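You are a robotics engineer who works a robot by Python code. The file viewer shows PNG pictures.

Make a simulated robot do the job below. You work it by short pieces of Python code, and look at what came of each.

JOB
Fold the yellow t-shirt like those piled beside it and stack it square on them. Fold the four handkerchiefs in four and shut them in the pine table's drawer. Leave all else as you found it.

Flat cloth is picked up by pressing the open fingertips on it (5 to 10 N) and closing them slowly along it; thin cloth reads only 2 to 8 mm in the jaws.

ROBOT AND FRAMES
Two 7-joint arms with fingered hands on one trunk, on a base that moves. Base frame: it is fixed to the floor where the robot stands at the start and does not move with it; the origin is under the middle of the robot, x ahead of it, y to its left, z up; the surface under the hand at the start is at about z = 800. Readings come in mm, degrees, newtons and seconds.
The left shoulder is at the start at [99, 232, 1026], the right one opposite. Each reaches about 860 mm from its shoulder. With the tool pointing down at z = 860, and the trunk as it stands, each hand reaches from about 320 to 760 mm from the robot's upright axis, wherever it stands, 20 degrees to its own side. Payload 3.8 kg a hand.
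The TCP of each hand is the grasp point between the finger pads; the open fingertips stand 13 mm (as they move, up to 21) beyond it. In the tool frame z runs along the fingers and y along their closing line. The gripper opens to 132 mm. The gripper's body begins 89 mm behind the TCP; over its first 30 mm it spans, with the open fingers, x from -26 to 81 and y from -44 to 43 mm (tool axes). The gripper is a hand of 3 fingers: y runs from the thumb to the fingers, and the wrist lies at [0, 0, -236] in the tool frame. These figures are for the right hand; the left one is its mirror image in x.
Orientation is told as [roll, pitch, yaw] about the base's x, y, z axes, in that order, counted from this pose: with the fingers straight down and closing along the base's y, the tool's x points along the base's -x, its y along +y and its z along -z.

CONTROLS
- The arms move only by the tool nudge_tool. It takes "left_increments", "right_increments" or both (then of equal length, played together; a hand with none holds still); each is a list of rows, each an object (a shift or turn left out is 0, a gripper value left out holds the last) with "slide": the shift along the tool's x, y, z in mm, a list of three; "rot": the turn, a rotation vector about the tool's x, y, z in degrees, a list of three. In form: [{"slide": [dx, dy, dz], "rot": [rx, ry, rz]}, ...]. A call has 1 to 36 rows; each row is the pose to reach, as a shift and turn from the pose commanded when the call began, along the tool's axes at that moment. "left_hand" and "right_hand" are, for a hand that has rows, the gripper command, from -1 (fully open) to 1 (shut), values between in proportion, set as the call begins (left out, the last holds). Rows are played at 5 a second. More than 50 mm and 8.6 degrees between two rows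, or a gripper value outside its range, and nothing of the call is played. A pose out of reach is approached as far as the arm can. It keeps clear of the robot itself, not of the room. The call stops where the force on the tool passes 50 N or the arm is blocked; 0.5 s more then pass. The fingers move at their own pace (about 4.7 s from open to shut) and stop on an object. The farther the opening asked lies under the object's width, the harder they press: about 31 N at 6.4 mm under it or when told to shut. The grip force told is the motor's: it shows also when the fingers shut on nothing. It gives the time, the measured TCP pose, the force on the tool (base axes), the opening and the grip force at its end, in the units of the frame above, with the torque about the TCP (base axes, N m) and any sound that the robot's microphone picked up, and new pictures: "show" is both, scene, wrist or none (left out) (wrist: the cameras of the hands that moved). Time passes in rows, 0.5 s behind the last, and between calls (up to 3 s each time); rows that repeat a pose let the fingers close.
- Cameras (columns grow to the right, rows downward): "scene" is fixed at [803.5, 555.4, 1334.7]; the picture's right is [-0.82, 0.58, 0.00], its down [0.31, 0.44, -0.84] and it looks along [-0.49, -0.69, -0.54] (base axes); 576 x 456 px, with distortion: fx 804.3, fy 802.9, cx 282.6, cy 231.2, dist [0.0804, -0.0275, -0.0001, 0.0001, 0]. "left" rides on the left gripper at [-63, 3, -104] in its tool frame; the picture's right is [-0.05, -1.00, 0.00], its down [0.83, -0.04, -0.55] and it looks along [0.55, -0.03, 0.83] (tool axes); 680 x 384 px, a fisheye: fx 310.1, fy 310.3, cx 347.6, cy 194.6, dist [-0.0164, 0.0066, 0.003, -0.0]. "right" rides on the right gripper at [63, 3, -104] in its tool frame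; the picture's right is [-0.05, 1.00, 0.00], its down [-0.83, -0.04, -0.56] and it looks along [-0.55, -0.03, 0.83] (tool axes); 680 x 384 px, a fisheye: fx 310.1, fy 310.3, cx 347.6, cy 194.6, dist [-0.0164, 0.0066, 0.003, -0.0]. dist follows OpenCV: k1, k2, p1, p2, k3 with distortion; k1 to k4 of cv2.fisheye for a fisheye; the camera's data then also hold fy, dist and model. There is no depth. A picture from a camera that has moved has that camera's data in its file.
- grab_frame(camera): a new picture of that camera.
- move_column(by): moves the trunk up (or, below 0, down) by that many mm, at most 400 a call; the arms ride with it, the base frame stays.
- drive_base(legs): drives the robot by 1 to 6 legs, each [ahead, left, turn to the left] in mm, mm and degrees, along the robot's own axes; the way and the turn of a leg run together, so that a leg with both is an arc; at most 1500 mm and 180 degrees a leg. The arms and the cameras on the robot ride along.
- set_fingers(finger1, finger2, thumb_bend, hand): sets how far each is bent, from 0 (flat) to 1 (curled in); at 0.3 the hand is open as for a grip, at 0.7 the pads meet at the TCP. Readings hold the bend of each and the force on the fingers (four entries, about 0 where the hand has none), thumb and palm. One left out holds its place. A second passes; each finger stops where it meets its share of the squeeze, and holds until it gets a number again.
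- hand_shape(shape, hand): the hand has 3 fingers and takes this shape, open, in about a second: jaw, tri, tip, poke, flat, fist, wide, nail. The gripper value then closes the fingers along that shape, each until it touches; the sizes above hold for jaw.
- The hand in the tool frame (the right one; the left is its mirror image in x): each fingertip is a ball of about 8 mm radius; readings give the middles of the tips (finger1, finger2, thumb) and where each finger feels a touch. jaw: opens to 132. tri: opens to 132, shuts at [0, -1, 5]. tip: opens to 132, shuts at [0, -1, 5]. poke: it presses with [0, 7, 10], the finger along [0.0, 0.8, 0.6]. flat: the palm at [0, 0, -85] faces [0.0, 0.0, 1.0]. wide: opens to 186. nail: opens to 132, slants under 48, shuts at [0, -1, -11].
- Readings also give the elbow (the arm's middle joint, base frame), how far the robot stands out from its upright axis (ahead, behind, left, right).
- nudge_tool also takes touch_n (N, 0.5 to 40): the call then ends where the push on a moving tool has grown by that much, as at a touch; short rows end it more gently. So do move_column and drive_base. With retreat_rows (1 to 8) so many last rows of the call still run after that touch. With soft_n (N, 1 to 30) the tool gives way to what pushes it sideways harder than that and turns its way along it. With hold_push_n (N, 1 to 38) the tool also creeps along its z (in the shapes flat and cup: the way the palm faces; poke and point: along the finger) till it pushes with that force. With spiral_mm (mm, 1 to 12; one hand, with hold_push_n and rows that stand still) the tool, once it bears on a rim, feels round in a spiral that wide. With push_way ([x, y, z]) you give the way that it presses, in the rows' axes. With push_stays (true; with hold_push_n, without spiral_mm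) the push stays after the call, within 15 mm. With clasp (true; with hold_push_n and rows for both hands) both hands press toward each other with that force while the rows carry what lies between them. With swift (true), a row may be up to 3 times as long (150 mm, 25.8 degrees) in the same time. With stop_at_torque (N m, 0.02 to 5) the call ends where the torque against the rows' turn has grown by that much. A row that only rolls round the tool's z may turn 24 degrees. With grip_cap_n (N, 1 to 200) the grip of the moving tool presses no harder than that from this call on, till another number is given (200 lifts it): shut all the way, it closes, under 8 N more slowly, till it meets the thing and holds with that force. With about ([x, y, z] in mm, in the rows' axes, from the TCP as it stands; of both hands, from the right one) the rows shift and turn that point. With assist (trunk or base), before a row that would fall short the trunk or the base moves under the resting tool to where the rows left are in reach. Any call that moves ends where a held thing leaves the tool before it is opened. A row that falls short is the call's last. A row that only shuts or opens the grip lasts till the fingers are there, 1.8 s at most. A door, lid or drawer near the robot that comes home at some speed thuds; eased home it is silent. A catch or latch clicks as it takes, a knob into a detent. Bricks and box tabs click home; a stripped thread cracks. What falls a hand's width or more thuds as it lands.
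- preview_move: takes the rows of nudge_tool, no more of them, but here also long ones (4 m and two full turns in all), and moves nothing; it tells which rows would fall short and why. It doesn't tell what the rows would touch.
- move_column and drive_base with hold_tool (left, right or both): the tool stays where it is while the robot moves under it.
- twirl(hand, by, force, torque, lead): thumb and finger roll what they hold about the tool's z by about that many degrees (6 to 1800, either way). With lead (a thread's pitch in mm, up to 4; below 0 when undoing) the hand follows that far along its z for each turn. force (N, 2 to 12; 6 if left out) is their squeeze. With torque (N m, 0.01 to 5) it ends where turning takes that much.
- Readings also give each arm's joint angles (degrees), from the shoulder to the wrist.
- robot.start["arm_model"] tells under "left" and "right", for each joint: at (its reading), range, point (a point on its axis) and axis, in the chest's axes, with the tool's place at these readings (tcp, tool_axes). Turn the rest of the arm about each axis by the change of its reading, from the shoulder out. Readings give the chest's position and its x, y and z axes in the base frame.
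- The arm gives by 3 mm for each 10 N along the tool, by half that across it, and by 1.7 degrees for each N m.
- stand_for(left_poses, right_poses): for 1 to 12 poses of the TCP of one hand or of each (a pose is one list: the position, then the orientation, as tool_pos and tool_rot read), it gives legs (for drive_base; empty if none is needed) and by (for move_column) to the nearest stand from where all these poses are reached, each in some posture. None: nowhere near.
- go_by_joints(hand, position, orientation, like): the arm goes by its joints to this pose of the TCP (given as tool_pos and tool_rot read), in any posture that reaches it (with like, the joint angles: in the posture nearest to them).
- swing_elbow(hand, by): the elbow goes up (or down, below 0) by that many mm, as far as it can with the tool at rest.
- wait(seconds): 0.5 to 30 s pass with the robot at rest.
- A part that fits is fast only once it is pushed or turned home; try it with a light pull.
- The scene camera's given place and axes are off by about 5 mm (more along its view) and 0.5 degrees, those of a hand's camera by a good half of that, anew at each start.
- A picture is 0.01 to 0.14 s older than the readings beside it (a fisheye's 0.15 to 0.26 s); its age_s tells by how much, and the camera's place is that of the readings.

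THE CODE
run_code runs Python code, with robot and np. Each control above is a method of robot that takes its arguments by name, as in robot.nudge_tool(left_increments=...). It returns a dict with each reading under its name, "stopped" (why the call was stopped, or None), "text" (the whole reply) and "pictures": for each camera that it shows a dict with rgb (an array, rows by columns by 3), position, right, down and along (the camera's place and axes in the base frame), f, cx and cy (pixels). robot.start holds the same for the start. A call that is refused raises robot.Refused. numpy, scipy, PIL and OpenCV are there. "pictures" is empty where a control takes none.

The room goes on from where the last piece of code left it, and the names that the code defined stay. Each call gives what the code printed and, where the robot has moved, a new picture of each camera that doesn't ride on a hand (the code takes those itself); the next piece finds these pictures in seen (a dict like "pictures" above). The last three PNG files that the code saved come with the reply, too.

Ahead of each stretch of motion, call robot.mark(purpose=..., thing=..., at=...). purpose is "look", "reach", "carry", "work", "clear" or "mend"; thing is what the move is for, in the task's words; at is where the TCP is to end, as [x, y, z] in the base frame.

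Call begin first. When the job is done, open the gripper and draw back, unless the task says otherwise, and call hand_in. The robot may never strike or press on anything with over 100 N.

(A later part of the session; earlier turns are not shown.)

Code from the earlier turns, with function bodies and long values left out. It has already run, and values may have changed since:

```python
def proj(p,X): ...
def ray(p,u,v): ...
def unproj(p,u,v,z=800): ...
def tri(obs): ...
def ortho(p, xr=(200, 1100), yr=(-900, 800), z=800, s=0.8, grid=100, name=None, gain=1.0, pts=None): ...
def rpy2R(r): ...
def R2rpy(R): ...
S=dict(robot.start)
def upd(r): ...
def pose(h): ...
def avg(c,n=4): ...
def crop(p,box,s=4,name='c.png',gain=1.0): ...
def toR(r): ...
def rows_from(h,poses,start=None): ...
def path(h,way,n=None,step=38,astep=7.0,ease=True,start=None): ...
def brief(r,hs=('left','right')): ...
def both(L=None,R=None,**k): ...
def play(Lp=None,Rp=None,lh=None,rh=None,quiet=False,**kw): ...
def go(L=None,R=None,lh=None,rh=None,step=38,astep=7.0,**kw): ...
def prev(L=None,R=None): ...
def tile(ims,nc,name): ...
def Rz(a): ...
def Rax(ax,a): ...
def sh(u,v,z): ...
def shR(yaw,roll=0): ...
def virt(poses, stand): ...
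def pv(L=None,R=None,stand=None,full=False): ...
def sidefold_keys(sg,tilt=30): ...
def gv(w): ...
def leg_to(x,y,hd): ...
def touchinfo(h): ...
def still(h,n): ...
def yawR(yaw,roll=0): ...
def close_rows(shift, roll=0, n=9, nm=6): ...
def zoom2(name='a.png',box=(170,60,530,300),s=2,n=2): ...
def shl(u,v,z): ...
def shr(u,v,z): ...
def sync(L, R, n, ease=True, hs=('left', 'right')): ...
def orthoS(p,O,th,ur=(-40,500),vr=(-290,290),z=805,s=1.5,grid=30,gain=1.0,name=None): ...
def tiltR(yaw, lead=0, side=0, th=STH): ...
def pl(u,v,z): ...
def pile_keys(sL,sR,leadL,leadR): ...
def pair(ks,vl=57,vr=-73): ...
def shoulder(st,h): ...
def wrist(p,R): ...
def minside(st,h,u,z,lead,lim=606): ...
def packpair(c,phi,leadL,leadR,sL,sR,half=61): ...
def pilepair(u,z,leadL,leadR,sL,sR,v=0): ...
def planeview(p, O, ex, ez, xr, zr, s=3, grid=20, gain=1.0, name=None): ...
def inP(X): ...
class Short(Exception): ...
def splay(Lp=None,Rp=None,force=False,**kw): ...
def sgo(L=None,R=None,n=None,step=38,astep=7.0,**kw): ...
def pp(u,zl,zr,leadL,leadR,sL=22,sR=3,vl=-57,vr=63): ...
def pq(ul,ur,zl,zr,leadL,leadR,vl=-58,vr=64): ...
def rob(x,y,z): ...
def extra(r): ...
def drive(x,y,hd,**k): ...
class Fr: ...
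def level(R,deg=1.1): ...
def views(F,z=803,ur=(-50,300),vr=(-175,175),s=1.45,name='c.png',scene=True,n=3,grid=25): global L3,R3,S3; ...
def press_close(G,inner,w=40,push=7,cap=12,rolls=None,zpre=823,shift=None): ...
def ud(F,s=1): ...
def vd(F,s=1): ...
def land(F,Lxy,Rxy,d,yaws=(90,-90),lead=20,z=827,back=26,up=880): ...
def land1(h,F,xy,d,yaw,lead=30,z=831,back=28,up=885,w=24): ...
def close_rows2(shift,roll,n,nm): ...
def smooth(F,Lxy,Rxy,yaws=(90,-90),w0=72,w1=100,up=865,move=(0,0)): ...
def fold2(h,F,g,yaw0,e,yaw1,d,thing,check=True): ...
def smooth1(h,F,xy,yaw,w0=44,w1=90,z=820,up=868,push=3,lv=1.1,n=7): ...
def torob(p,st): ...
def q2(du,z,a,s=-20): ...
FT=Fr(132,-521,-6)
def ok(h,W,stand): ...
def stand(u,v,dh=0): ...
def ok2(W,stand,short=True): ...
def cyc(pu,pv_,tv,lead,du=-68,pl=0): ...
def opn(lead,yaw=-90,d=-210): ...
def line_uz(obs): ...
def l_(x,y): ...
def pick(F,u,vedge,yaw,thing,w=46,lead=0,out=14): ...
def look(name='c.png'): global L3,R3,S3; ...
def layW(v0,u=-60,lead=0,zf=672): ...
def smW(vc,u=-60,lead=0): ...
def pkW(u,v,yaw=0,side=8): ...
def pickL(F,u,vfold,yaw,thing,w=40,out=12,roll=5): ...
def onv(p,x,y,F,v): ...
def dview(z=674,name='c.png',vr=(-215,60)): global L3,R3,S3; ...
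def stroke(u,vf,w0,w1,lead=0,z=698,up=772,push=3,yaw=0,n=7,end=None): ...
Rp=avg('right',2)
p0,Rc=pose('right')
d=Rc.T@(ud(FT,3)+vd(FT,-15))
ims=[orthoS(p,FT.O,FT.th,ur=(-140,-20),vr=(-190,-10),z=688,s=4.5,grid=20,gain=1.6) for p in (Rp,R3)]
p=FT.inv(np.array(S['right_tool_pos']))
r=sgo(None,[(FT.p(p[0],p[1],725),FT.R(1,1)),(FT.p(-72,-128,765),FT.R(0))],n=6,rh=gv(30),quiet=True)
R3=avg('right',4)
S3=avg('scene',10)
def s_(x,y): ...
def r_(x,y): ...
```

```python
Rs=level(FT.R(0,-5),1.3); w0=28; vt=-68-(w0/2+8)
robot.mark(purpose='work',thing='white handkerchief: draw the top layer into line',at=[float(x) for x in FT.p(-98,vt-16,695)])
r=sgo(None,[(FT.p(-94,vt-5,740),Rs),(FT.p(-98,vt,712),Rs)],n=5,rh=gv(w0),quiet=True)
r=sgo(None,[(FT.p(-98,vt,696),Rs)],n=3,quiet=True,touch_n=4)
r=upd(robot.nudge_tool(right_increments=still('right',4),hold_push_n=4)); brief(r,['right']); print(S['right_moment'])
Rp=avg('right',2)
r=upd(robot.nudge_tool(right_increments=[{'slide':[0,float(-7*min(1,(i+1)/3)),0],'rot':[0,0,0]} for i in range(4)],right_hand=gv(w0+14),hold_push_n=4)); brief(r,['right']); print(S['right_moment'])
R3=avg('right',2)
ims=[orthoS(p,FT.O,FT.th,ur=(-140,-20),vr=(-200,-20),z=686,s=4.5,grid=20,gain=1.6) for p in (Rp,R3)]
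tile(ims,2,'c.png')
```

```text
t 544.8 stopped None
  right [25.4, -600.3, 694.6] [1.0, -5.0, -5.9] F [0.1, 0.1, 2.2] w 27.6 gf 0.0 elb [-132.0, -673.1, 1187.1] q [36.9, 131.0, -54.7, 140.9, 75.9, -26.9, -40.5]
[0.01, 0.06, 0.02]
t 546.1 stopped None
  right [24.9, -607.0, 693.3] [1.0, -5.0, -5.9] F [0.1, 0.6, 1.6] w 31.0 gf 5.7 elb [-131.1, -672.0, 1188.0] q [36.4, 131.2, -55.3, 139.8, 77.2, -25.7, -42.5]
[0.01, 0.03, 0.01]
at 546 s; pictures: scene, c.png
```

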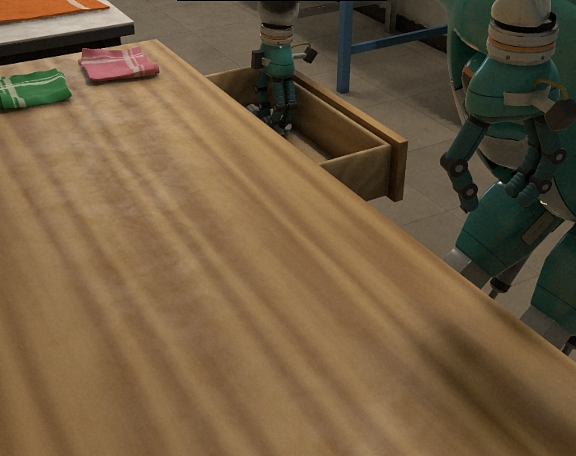

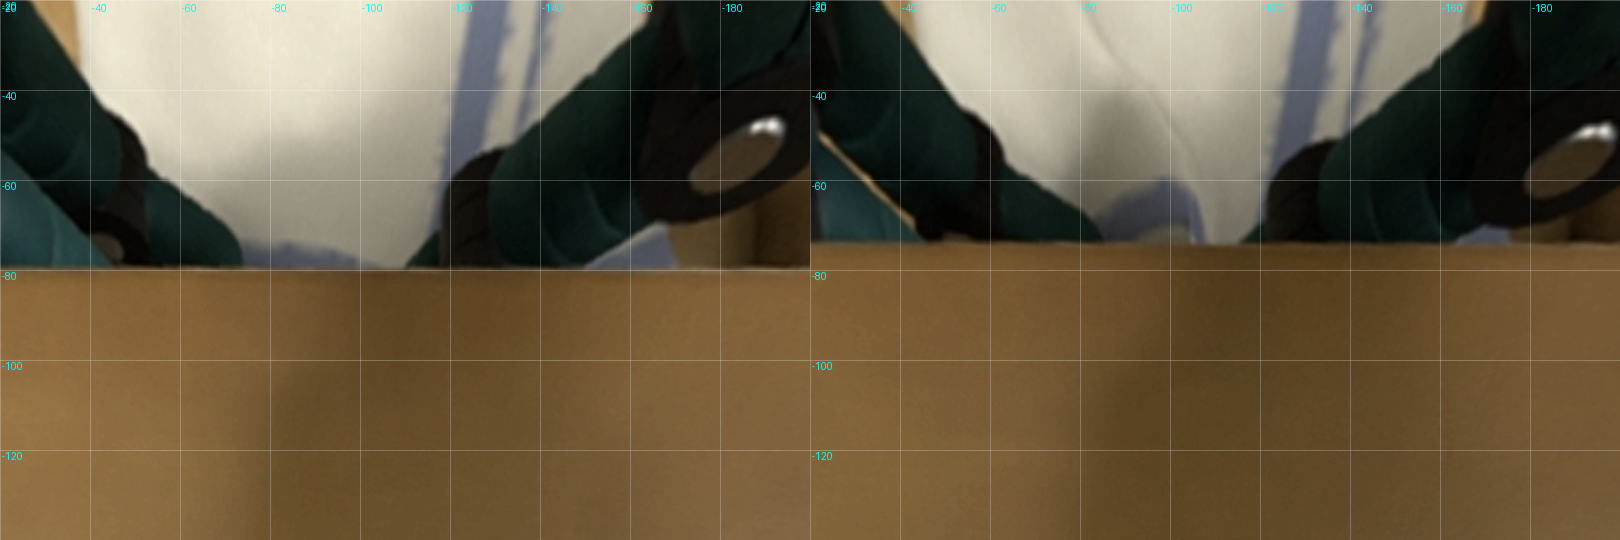

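```python
print(r['text'][:1500])
crop(R3,(160,100,560,384),2.5,'r.png',1.6); crop(Rp,(160,100,560,384),2.5,'r0.png',1.6)
S3=avg('scene',6); crop(S3,(230,20,350,150),8,'s.png',1.7)
```

```text
time: 546.1
left_tool_pos: [220.1, 86.8, 923.5]
left_tool_rot: [0.3, 0.2, 73.8]
left_ft_force: [-0.2, 0.0, -0.1]
left_moment: [0.01, -0.04, 0.0]
left_grip_width: 39.1
left_finger_force: 0.1
left_shape: jaw
left_bend: [0.58, 0.58, 0.58]
left_finger forces: [0.0, 0.1, 0.0, 0.0, 0.0, 0.0]
left_fingertips: [[-11.7, 28.5, 4.9], [11.4, 28.2, 4.5], [-0.2, -30.2, 4.3]]
left_joint angles: [138.6, 99.1, -87.2, 125.2, -66.5, 93.4, 45.2]
left_elbow: [56.1, 334.0, 1131.0]
right_tool_pos: [24.9, -607.0, 693.3]
right_tool_rot: [1.0, -5.0, -5.9]
right_ft_force: [0.1, 0.6, 1.6]
right_moment: [0.01, 0.03, 0.01]
right_grip_width: 31.0
right_finger_force: 5.7
right_shape: jaw
right_bend: [0.62, 0.66, 0.62]
right_finger forces: [0.1, 0.0, 0.0, 0.0, 0.0, 0.0]
right_fingertips: [[11.1, 20.6, 3.0], [-12.3, 17.1, 3.8], [-0.4, -18.2, 1.1]]
right_joint angles: [36.4, 131.2, -55.3, 139.8, 77.2, -25.7, -42.5]
right_elbow: [-131.1, -672.0, 1188.0]
right joints allow a turn about the tool's z of: [220.0, -170.0]
trunk travel left (down, up): [-318.0, 164.0]
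robot x, y, heading: [-213.8, -160.3, -5.9]
stands out: [470.0, 280.0, 590.0, 580.0]
chest position: [-160.4, -162.5, 1018.3]
chest axes: [[0.849, -0.0873, -0.5211], [0.1023, 0.9948, -0.0001], [0.5184, -0.0532, 0.8535]]
stops so far: 1
at 546 s; pictures: r.png, r0.png, s.png
```

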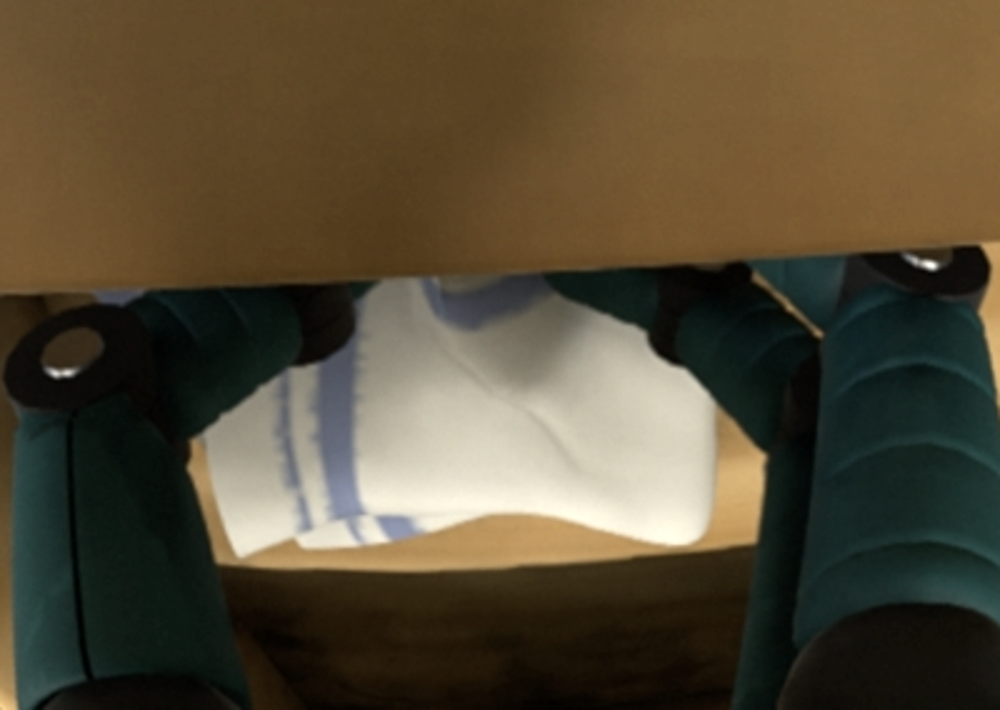

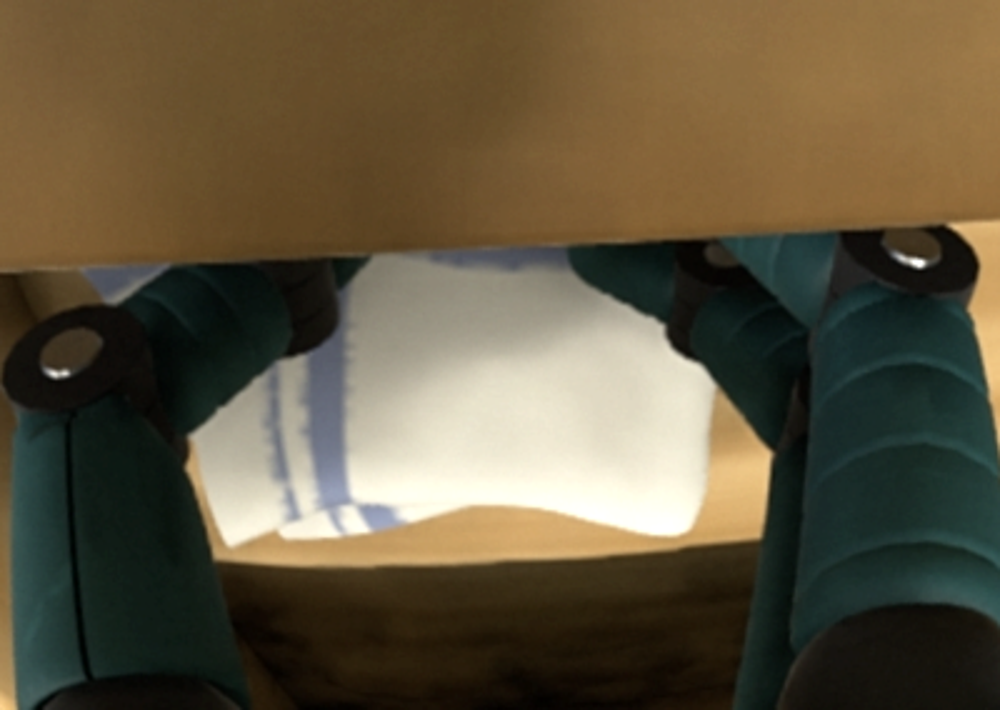

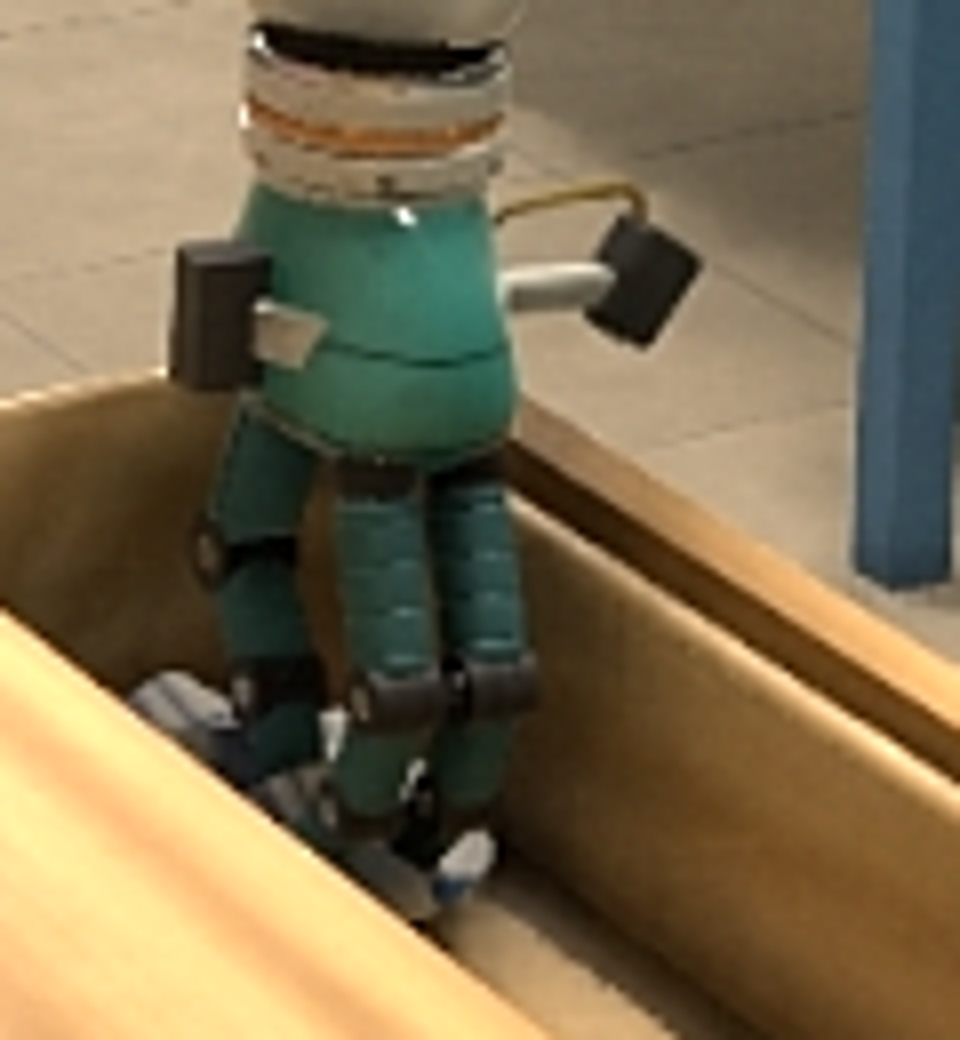

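```python
print(gv(42),gv(28),gv(52))
r=upd(robot.nudge_tool(right_increments=still('right',5),right_hand=gv(52),hold_push_n=3)); brief(r,['right']); print(S['right_bend'],S['right_fingertips'])
R3=avg('right',2); crop(R3,(160,100,560,384),2.5,'r.png',1.6)
```

```text
0.36363636363636365 0.5757575757575757 0.21212121212121215
t 548.5 stopped None
  right [25.0, -607.0, 691.8] [1.0, -5.1, -5.9] F [0.0, 0.8, 3.3] w 31.0 gf 1.7 elb [-131.0, -672.9, 1186.9] q [36.4, 130.9, -55.3, 139.8, 76.5, -25.8, -42.0]
[0.61, 0.61, 0.62] [[11.8, 23.1, 4.6], [-12.0, 24.6, 3.8], [-0.4, -20.6, 3.5]]
at 548 s; pictures: scene, r.png
```

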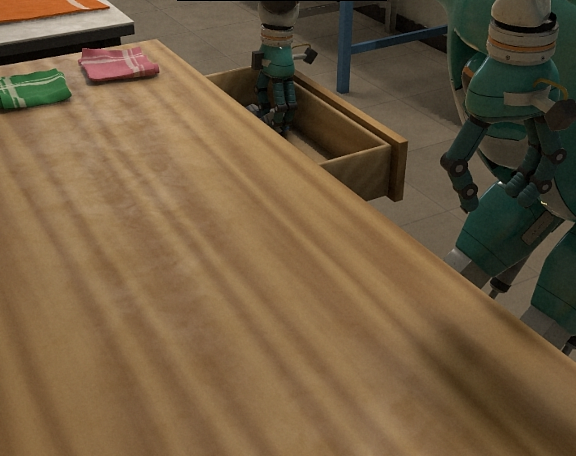

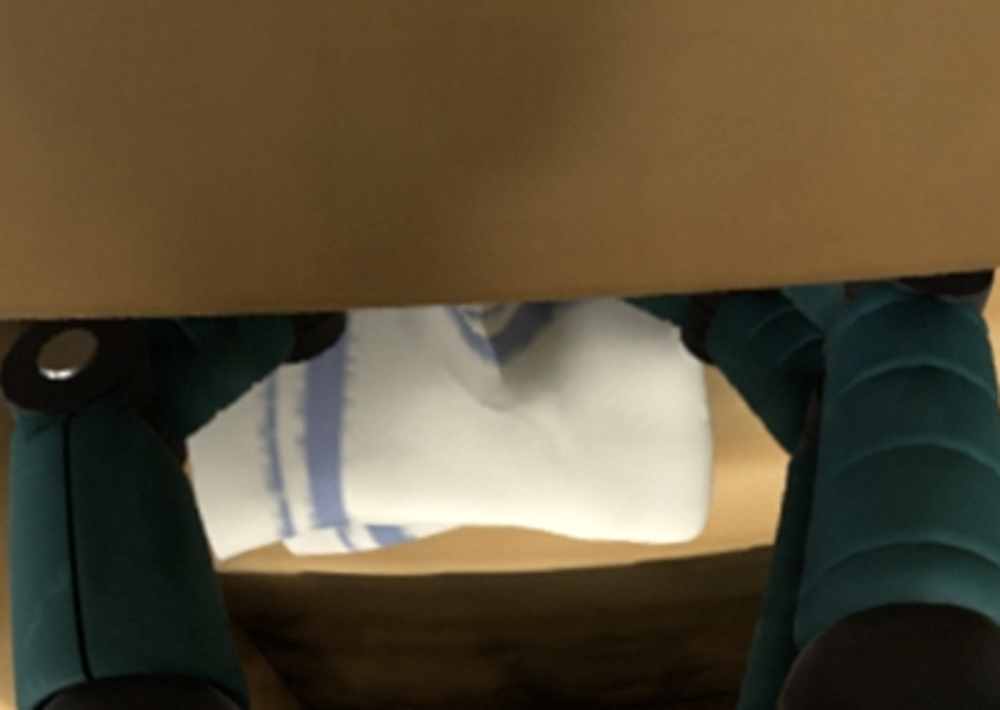

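```python
p=FT.inv(np.array(S['right_tool_pos']))
r=sgo(None,[(FT.p(p[0]+1,p[1],712),level(FT.R(0,-4),1))],n=2)
r=sgo(None,[(FT.p(-72,-120,765),FT.R(0))],n=4,rh=gv(34))
R3=avg('right',4); S3=avg('scene',10)
orthoS(R3,FT.O,FT.th,ur=(-145,20),vr=(-205,-20),z=690,s=5,grid=20,gain=1.4,name='c.png')
crop(S3,(240,90,310,145),14,'s.png',1.7)
```

```text
t 549.3 stopped None
  right [25.6, -608.0, 711.3] [1.0, -3.9, -5.8] F [-0.1, 0.2, 0.4] w 47.1 gf 0.1 elb [-134.0, -659.9, 1205.0] q [37.1, 134.9, -53.8, 140.0, 87.7, -26.1, -50.8]
t 550.8 stopped None
  right [48.1, -632.8, 765.8] [0.3, 0.1, -6.3] F [0.1, -0.1, 0.2] w 31.9 gf 0.1 elb [-155.1, -647.1, 1221.1] q [45.9, 138.5, -51.3, 132.6, 113.8, -40.4, -72.7]
at 551 s; pictures: scene, c.png, s.png
```

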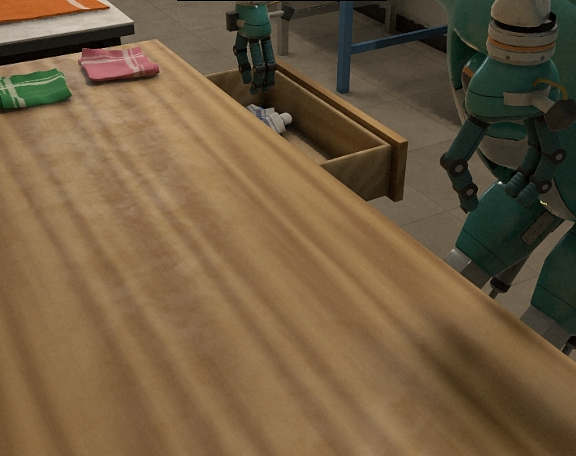

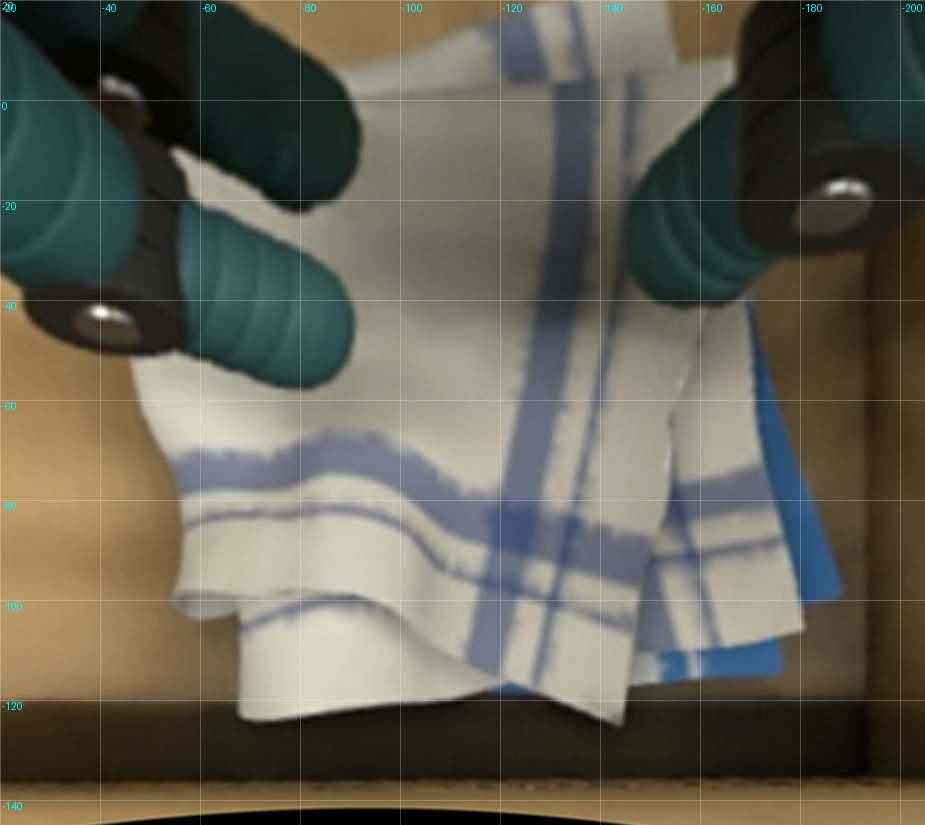

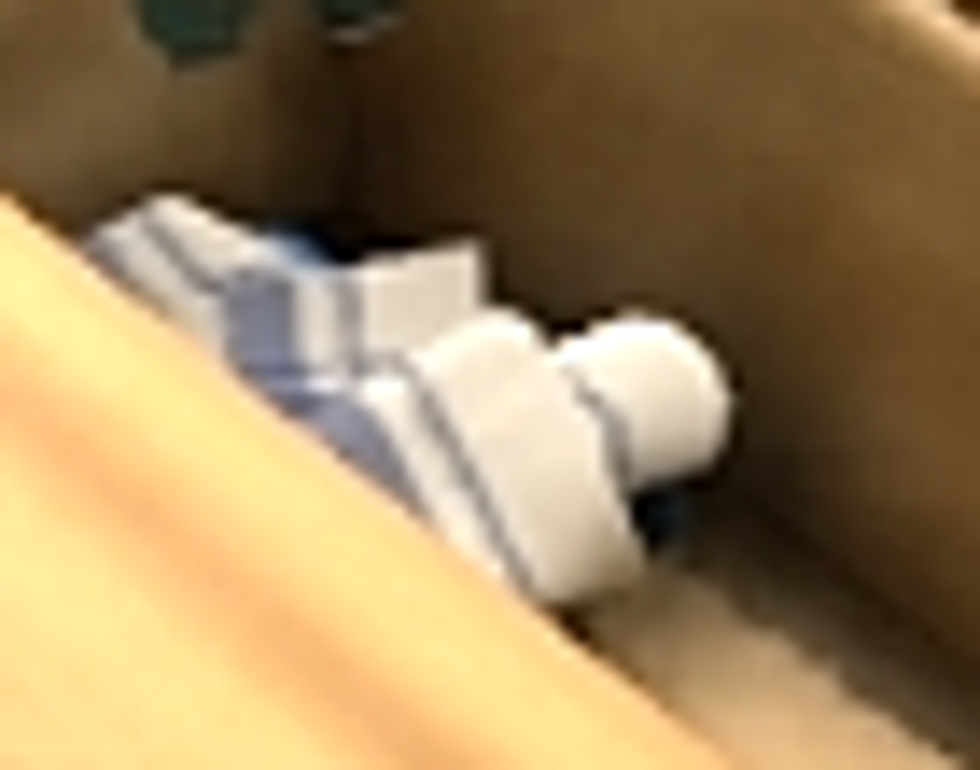

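```python
robot.mark(purpose='mend',thing='white handkerchief: slide the stack clear of the wall',at=[float(x) for x in FT.p(-52,-46,695)])
r=sgo(None,[(FT.p(-56,-82,738),FT.R(3)),(FT.p(-54,-78,712),FT.R(3))],n=5,rh=gv(10),quiet=True)
r=sgo(None,[(FT.p(-54,-78,695),level(FT.R(3),1))],n=3,quiet=True)
r=upd(robot.nudge_tool(right_increments=still('right',4),hold_push_n=3)); brief(r,['right'])
p0,Rc=pose('right'); d=Rc.T@(ud(FT,3)+vd(FT,31))
r=upd(robot.nudge_tool(right_increments=[{'slide':[float(d[0]*t),float(d[1]*t),0],'rot':[0,0,float(6*t)]} for t in (0.1,0.28,0.5,0.72,0.9,1)],hold_push_n=2.5)); brief(r,['right'])
p=FT.inv(np.array(S['right_tool_pos']))
r=sgo(None,[(FT.p(p[0],p[1],725),FT.R(-3)),(FT.p(-76,-105,748),FT.R(0))],n=7,rh=gv(28),quiet=True)
R3=avg('right',4); S3=avg('scene',10)
orthoS(R3,FT.O,FT.th,ur=(-145,20),vr=(-185,0),z=688,s=5,grid=20,gain=1.4,name='c.png')
crop(S3,(245,95,315,150),14,'s.png',1.7)
```

```text
t 554.4 stopped None
  right [70.3, -592.3, 694.6] [1.1, -0.1, -2.8] F [-0.1, 0.0, 2.8] w 9.9 gf 0.1 elb [-117.1, -696.0, 1142.1] q [32.4, 121.0, -36.7, 132.3, 90.8, -44.0, -51.9]
t 555.9 stopped None
  right [76.7, -561.7, 694.7] [0.8, 0.0, -8.6] F [-0.1, -0.8, 2.2] w 10.2 gf 0.1 elb [-114.8, -709.1, 1110.8] q [33.0, 114.5, -31.0, 135.3, 85.3, -52.7, -37.6]
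at 558 s; pictures: scene, c.png, s.png
```

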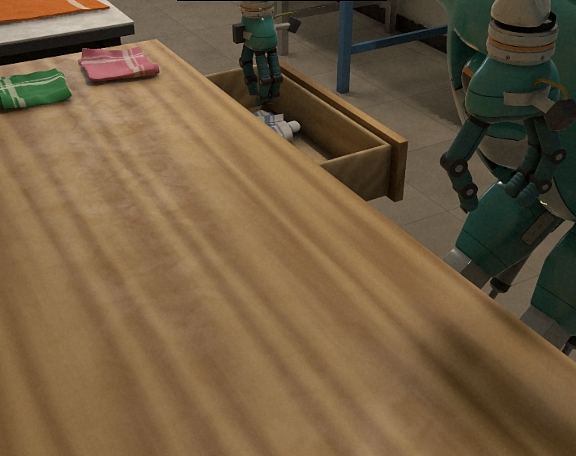

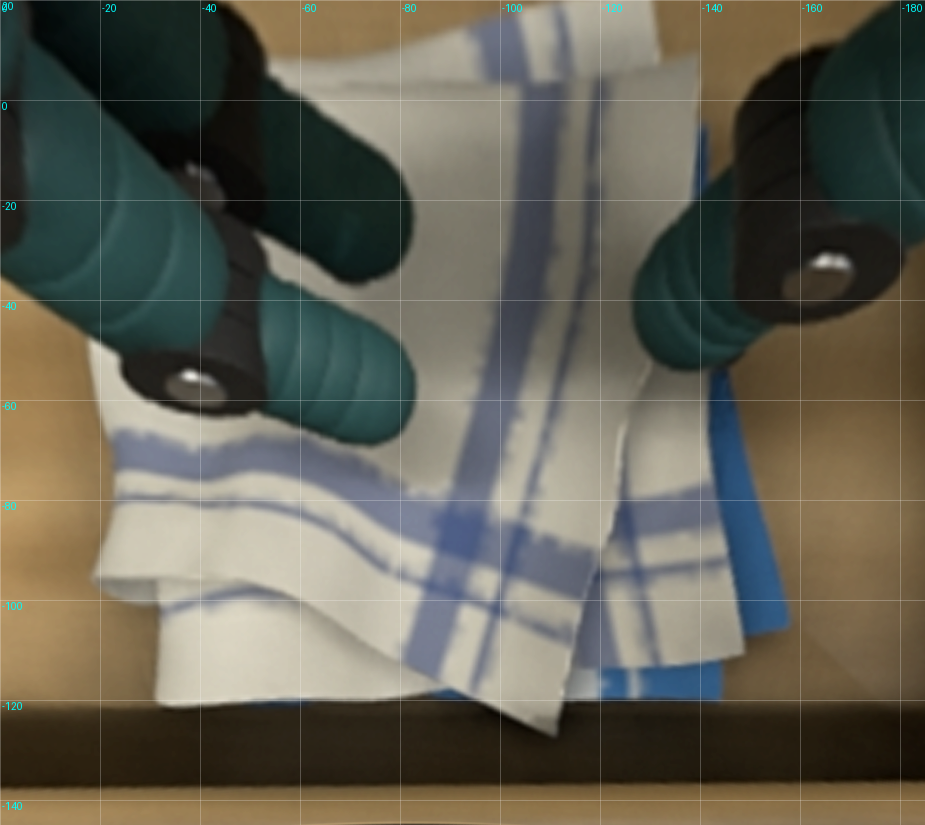

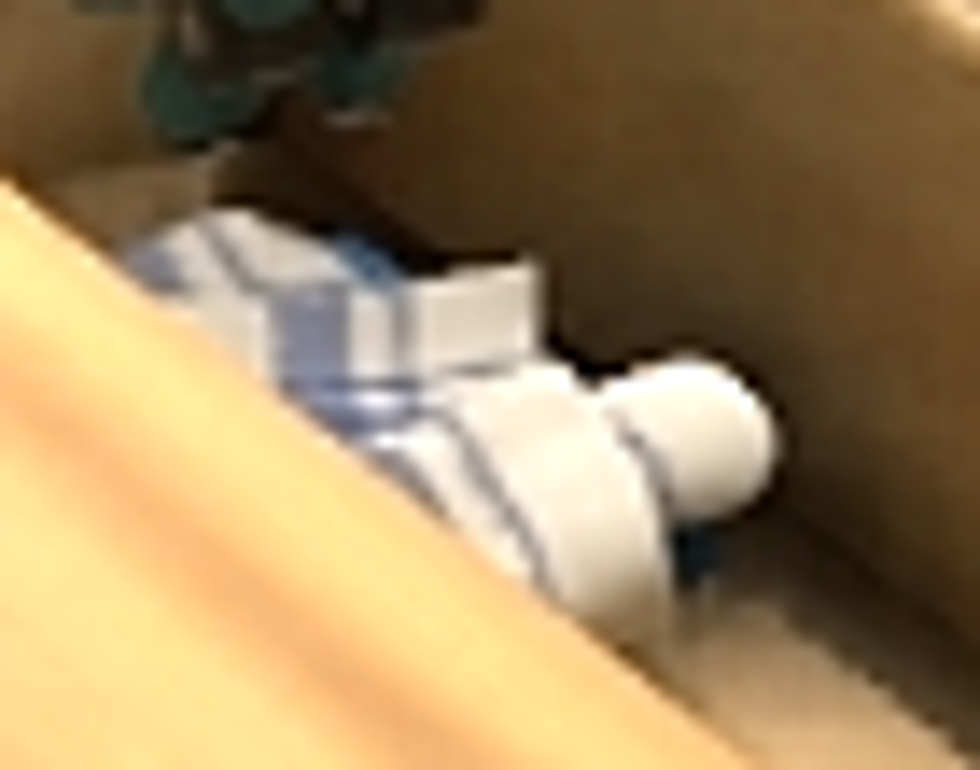

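```python
robot.mark(purpose='mend',thing='white handkerchief: pull the top layer into line',at=[float(x) for x in FT.p(-72,-132,706)])
Rq=level(FT.R(-11,1),-3); w=22
r=sgo(None,[(FT.p(-88,-115,716),Rq)],n=5,rh=gv(w),quiet=True)
r=sgo(None,[(FT.p(-89,-116,696),Rq)],n=3,quiet=True)
r=upd(robot.nudge_tool(right_increments=still('right',4),hold_push_n=2.5)); brief(r,['right'])
r=upd(robot.nudge_tool(right_increments=close_rows2(9,2,6,3),right_hand=1,hold_push_n=2,grip_cap_n=10)); brief(r,['right'])
p=FT.inv(np.array(S['right_tool_pos'])); print(p)
r=sgo(None,[(FT.p(p[0]+2,p[1]-1,712),FT.R(-9,1,0))],n=3)
R3=avg('right',3); S3=avg('scene',6)
crop(R3,(160,0,560,300),2.5,'r.png',1.7); crop(S3,(230,60,330,160),9,'s.png',1.9)
```

```text
t 561.2 stopped None
  right [31.5, -626.6, 695.6] [-3.1, 0.8, -17.0] F [0.2, 0.3, 2.0] w 22.3 gf 0.1 elb [-122.0, -678.0, 1175.9] q [32.9, 128.4, -46.0, 134.4, 89.0, -37.5, -39.8]
t 563.0 stopped None
  right [33.9, -618.1, 695.4] [-5.0, 0.9, -16.9] F [0.2, -0.4, 2.1] w 0.0 gf 9.7 elb [-118.8, -684.0, 1167.0] q [32.2, 126.4, -42.5, 135.9, 84.8, -42.1, -33.9]
[ -87.41288415 -106.82231829  695.4       ]
t 564.2 stopped None
  right [36.4, -619.2, 711.7] [-0.4, 0.9, -15.1] F [0.1, -0.1, 0.2] w 0.0 gf 9.6 elb [-126.9, -670.0, 1190.0] q [35.8, 131.2, -47.4, 134.5, 97.5, -35.8, -48.7]
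at 564 s; pictures: scene, r.png, s.png
```

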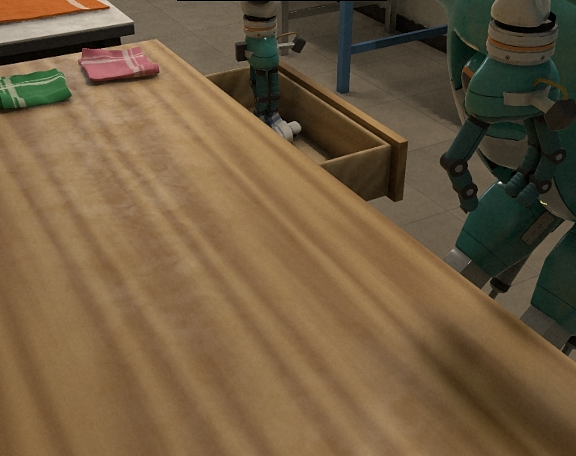

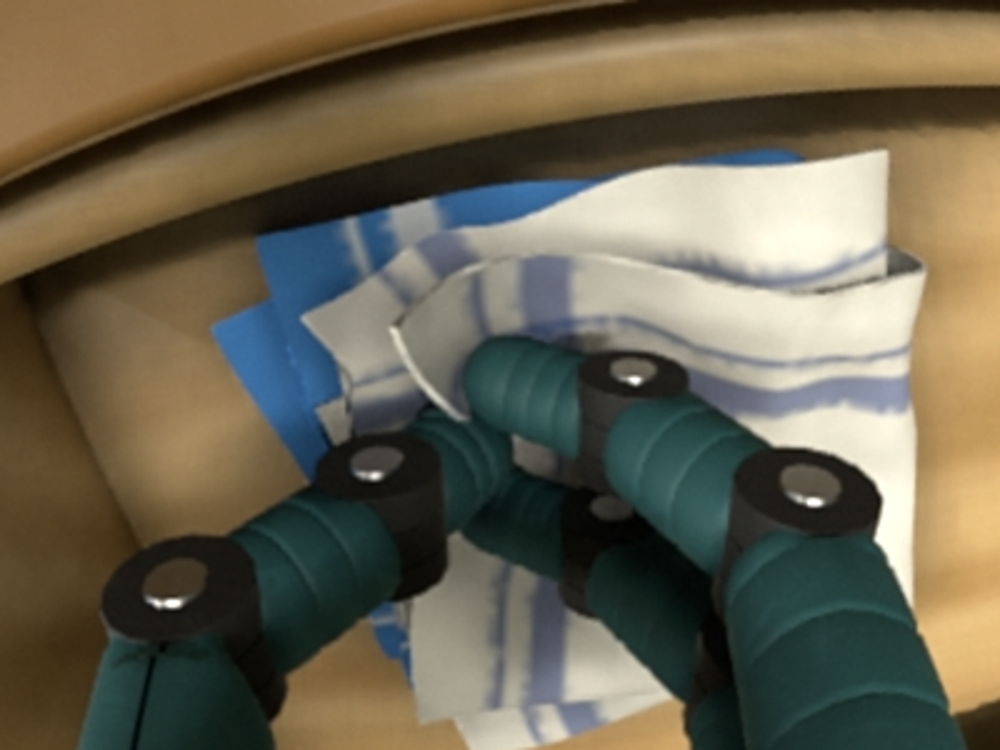

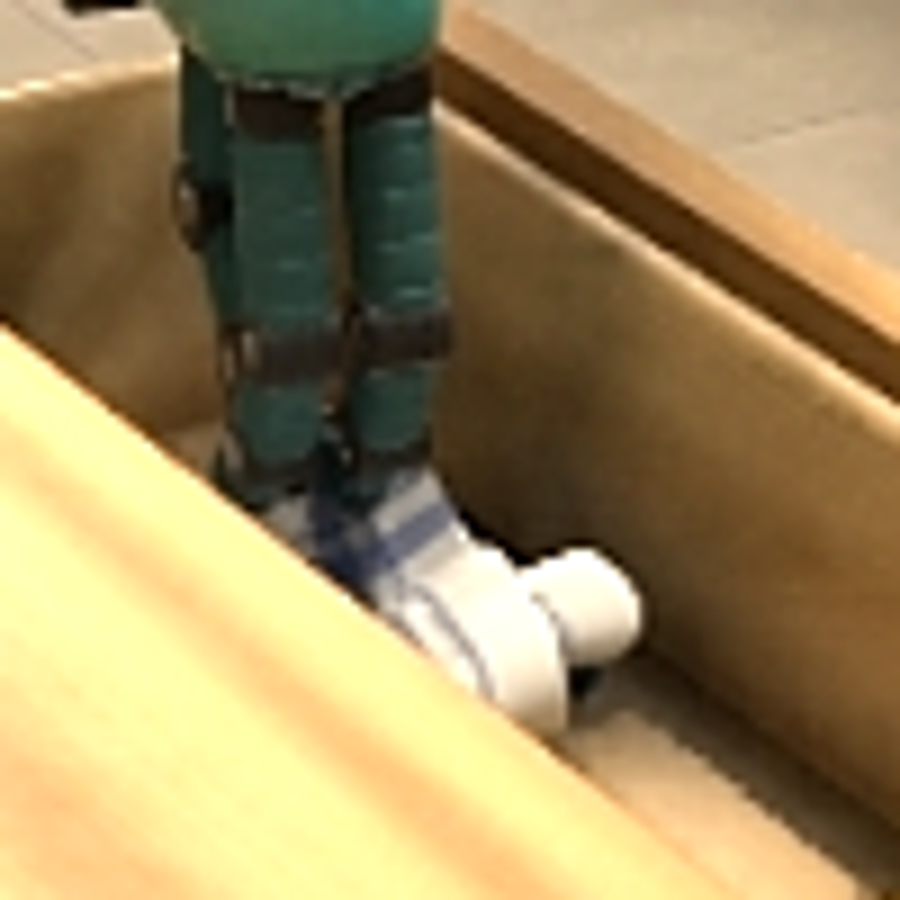

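```python
r=sgo(None,[(FT.p(-78,-120,712),FT.R(-3,1,0)),(FT.p(-72,-130,706),FT.R(2,0,0))],n=5,touch_n=4)
R3=avg('right',3); S3=avg('scene',6)
crop(R3,(160,0,560,300),2.5,'r.png',1.7)
orthoS(R3,FT.O,FT.th,ur=(-145,20),vr=(-195,0),z=688,s=4.5,grid=20,gain=1.6,name='c.png')
```

```text
t 565.7 stopped None
  right [47.0, -643.0, 705.9] [0.2, -0.2, -4.0] F [-0.1, -0.1, 0.2] w 0.0 gf 10.0 elb [-130.1, -676.0, 1182.1] q [37.3, 129.7, -50.4, 129.7, 100.4, -34.9, -66.3]
at 566 s; pictures: scene, r.png, c.png
```

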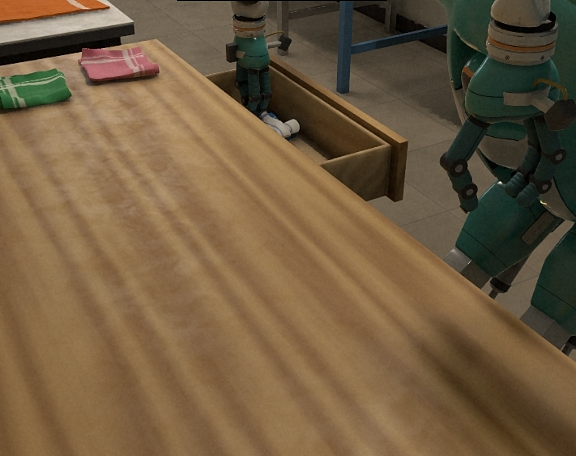

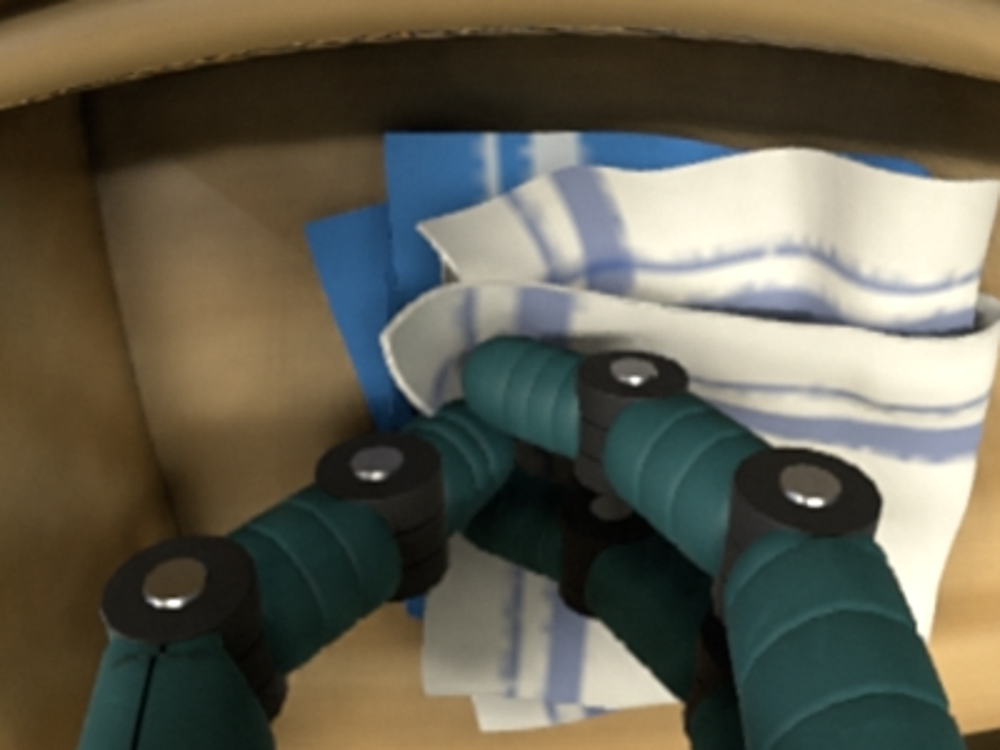

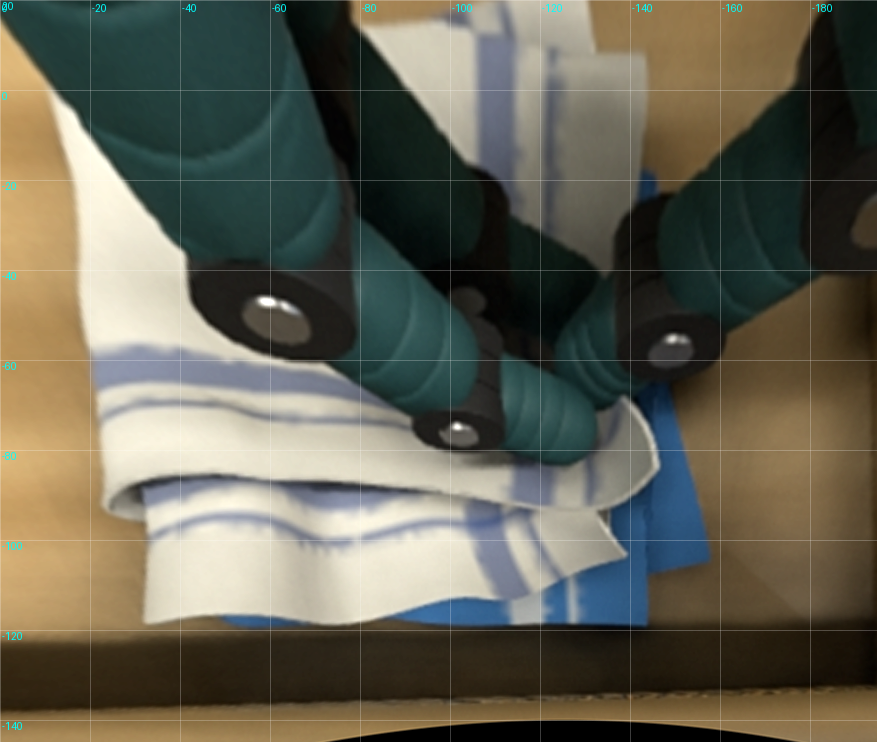

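```python
r=sgo(None,[(FT.p(-78,-130,703),FT.R(0))],n=2,quiet=True)
robot.mark(purpose='clear',thing='white handkerchief',at=[float(x) for x in FT.p(-66,-110,790)])
r=sgo(None,[(FT.p(-78,-131,705),FT.R(0,0,2))],n=4,rh=gv(16),quiet=True)
r=sgo(None,[(FT.p(-78,-134,728),FT.R(0,0,2)),(FT.p(-66,-112,790),FT.R(0))],n=6,quiet=True)
R3=avg('right',4); S3=avg('scene',10); L3=avg('left',4)
orthoS(R3,FT.O,FT.th,ur=(-145,30),vr=(-185,0),z=688,s=5,grid=20,gain=1.4,name='c.png')
crop(S3,(245,95,315,150),14,'s.png',1.7)
```

```text
at 569 s; pictures: scene, c.png, s.png
```

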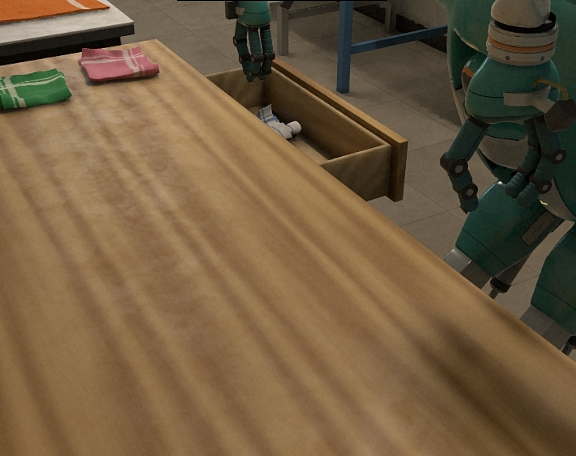

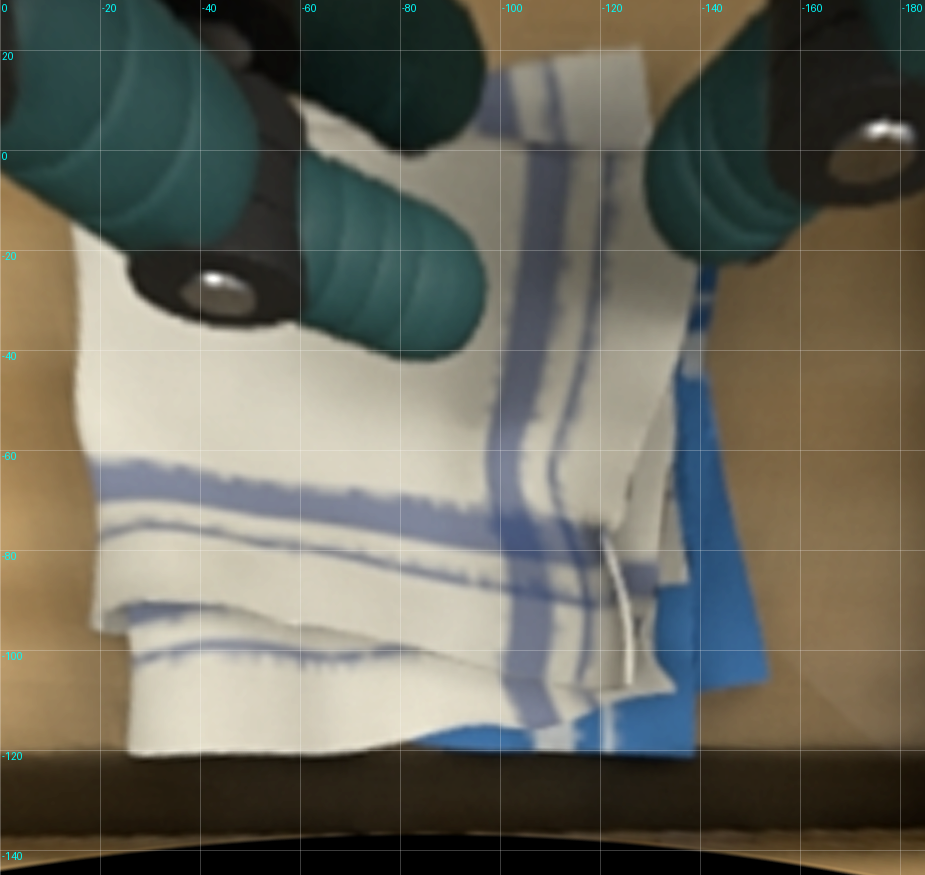

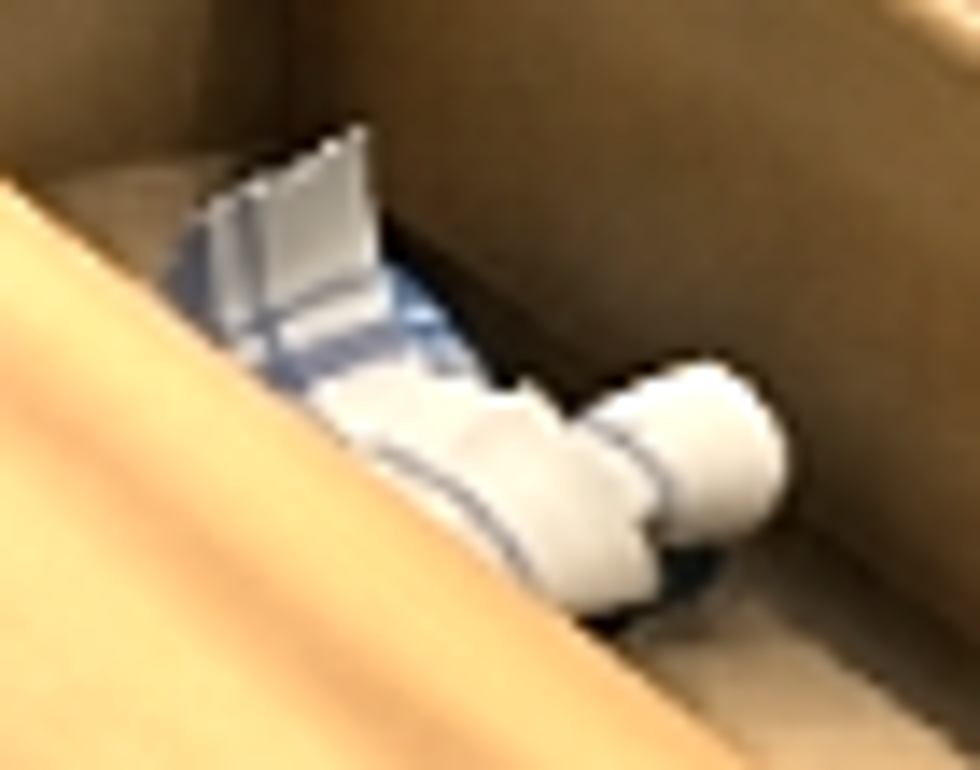

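```python
robot.mark(purpose='work',thing='white handkerchief: press the corner flat',at=[float(x) for x in FT.p(-91,-126,696)])
r=sgo(None,[(FT.p(-84,-98,745),FT.R(0,1)),(FT.p(-91,-95,712),FT.R(0,1)),(FT.p(-91,-103,702),FT.R(0,1)),(FT.p(-91,-116,700),FT.R(0,1)),(FT.p(-91,-124,697),FT.R(0,1))],n=14,rh=gv(5),quiet=True)
r=upd(robot.nudge_tool(right_increments=still('right',5),hold_push_n=4)); brief(r,['right'])
robot.mark(purpose='clear',thing='white handkerchief',at=[float(x) for x in FT.p(-66,-110,800)])
r=sgo(None,[(FT.p(-90,-124,728),FT.R(0)),(FT.p(-66,-112,800),FT.R(0))],n=5,quiet=True)
R3=avg('right',4); S3=avg('scene',10)
orthoS(R3,FT.O,FT.th,ur=(-145,30),vr=(-185,0),z=688,s=5,grid=20,gain=1.4,name='c.png')
crop(S3,(245,95,315,150),14,'s.png',1.7)
```

```text
t 573.7 stopped None
  right [28.4, -634.1, 695.1] [0.1, 0.6, -6.1] F [0.6, 0.8, 2.3] w 7.8 gf 8.2 elb [-136.0, -680.1, 1174.8] q [41.3, 128.5, -56.0, 132.7, 94.2, -35.1, -59.6]
STOPPED stopped in row 3 (right hand): the held thing left the tool; the commanded pose is now the measured one
at 575 s; pictures: scene, c.png, s.png
```

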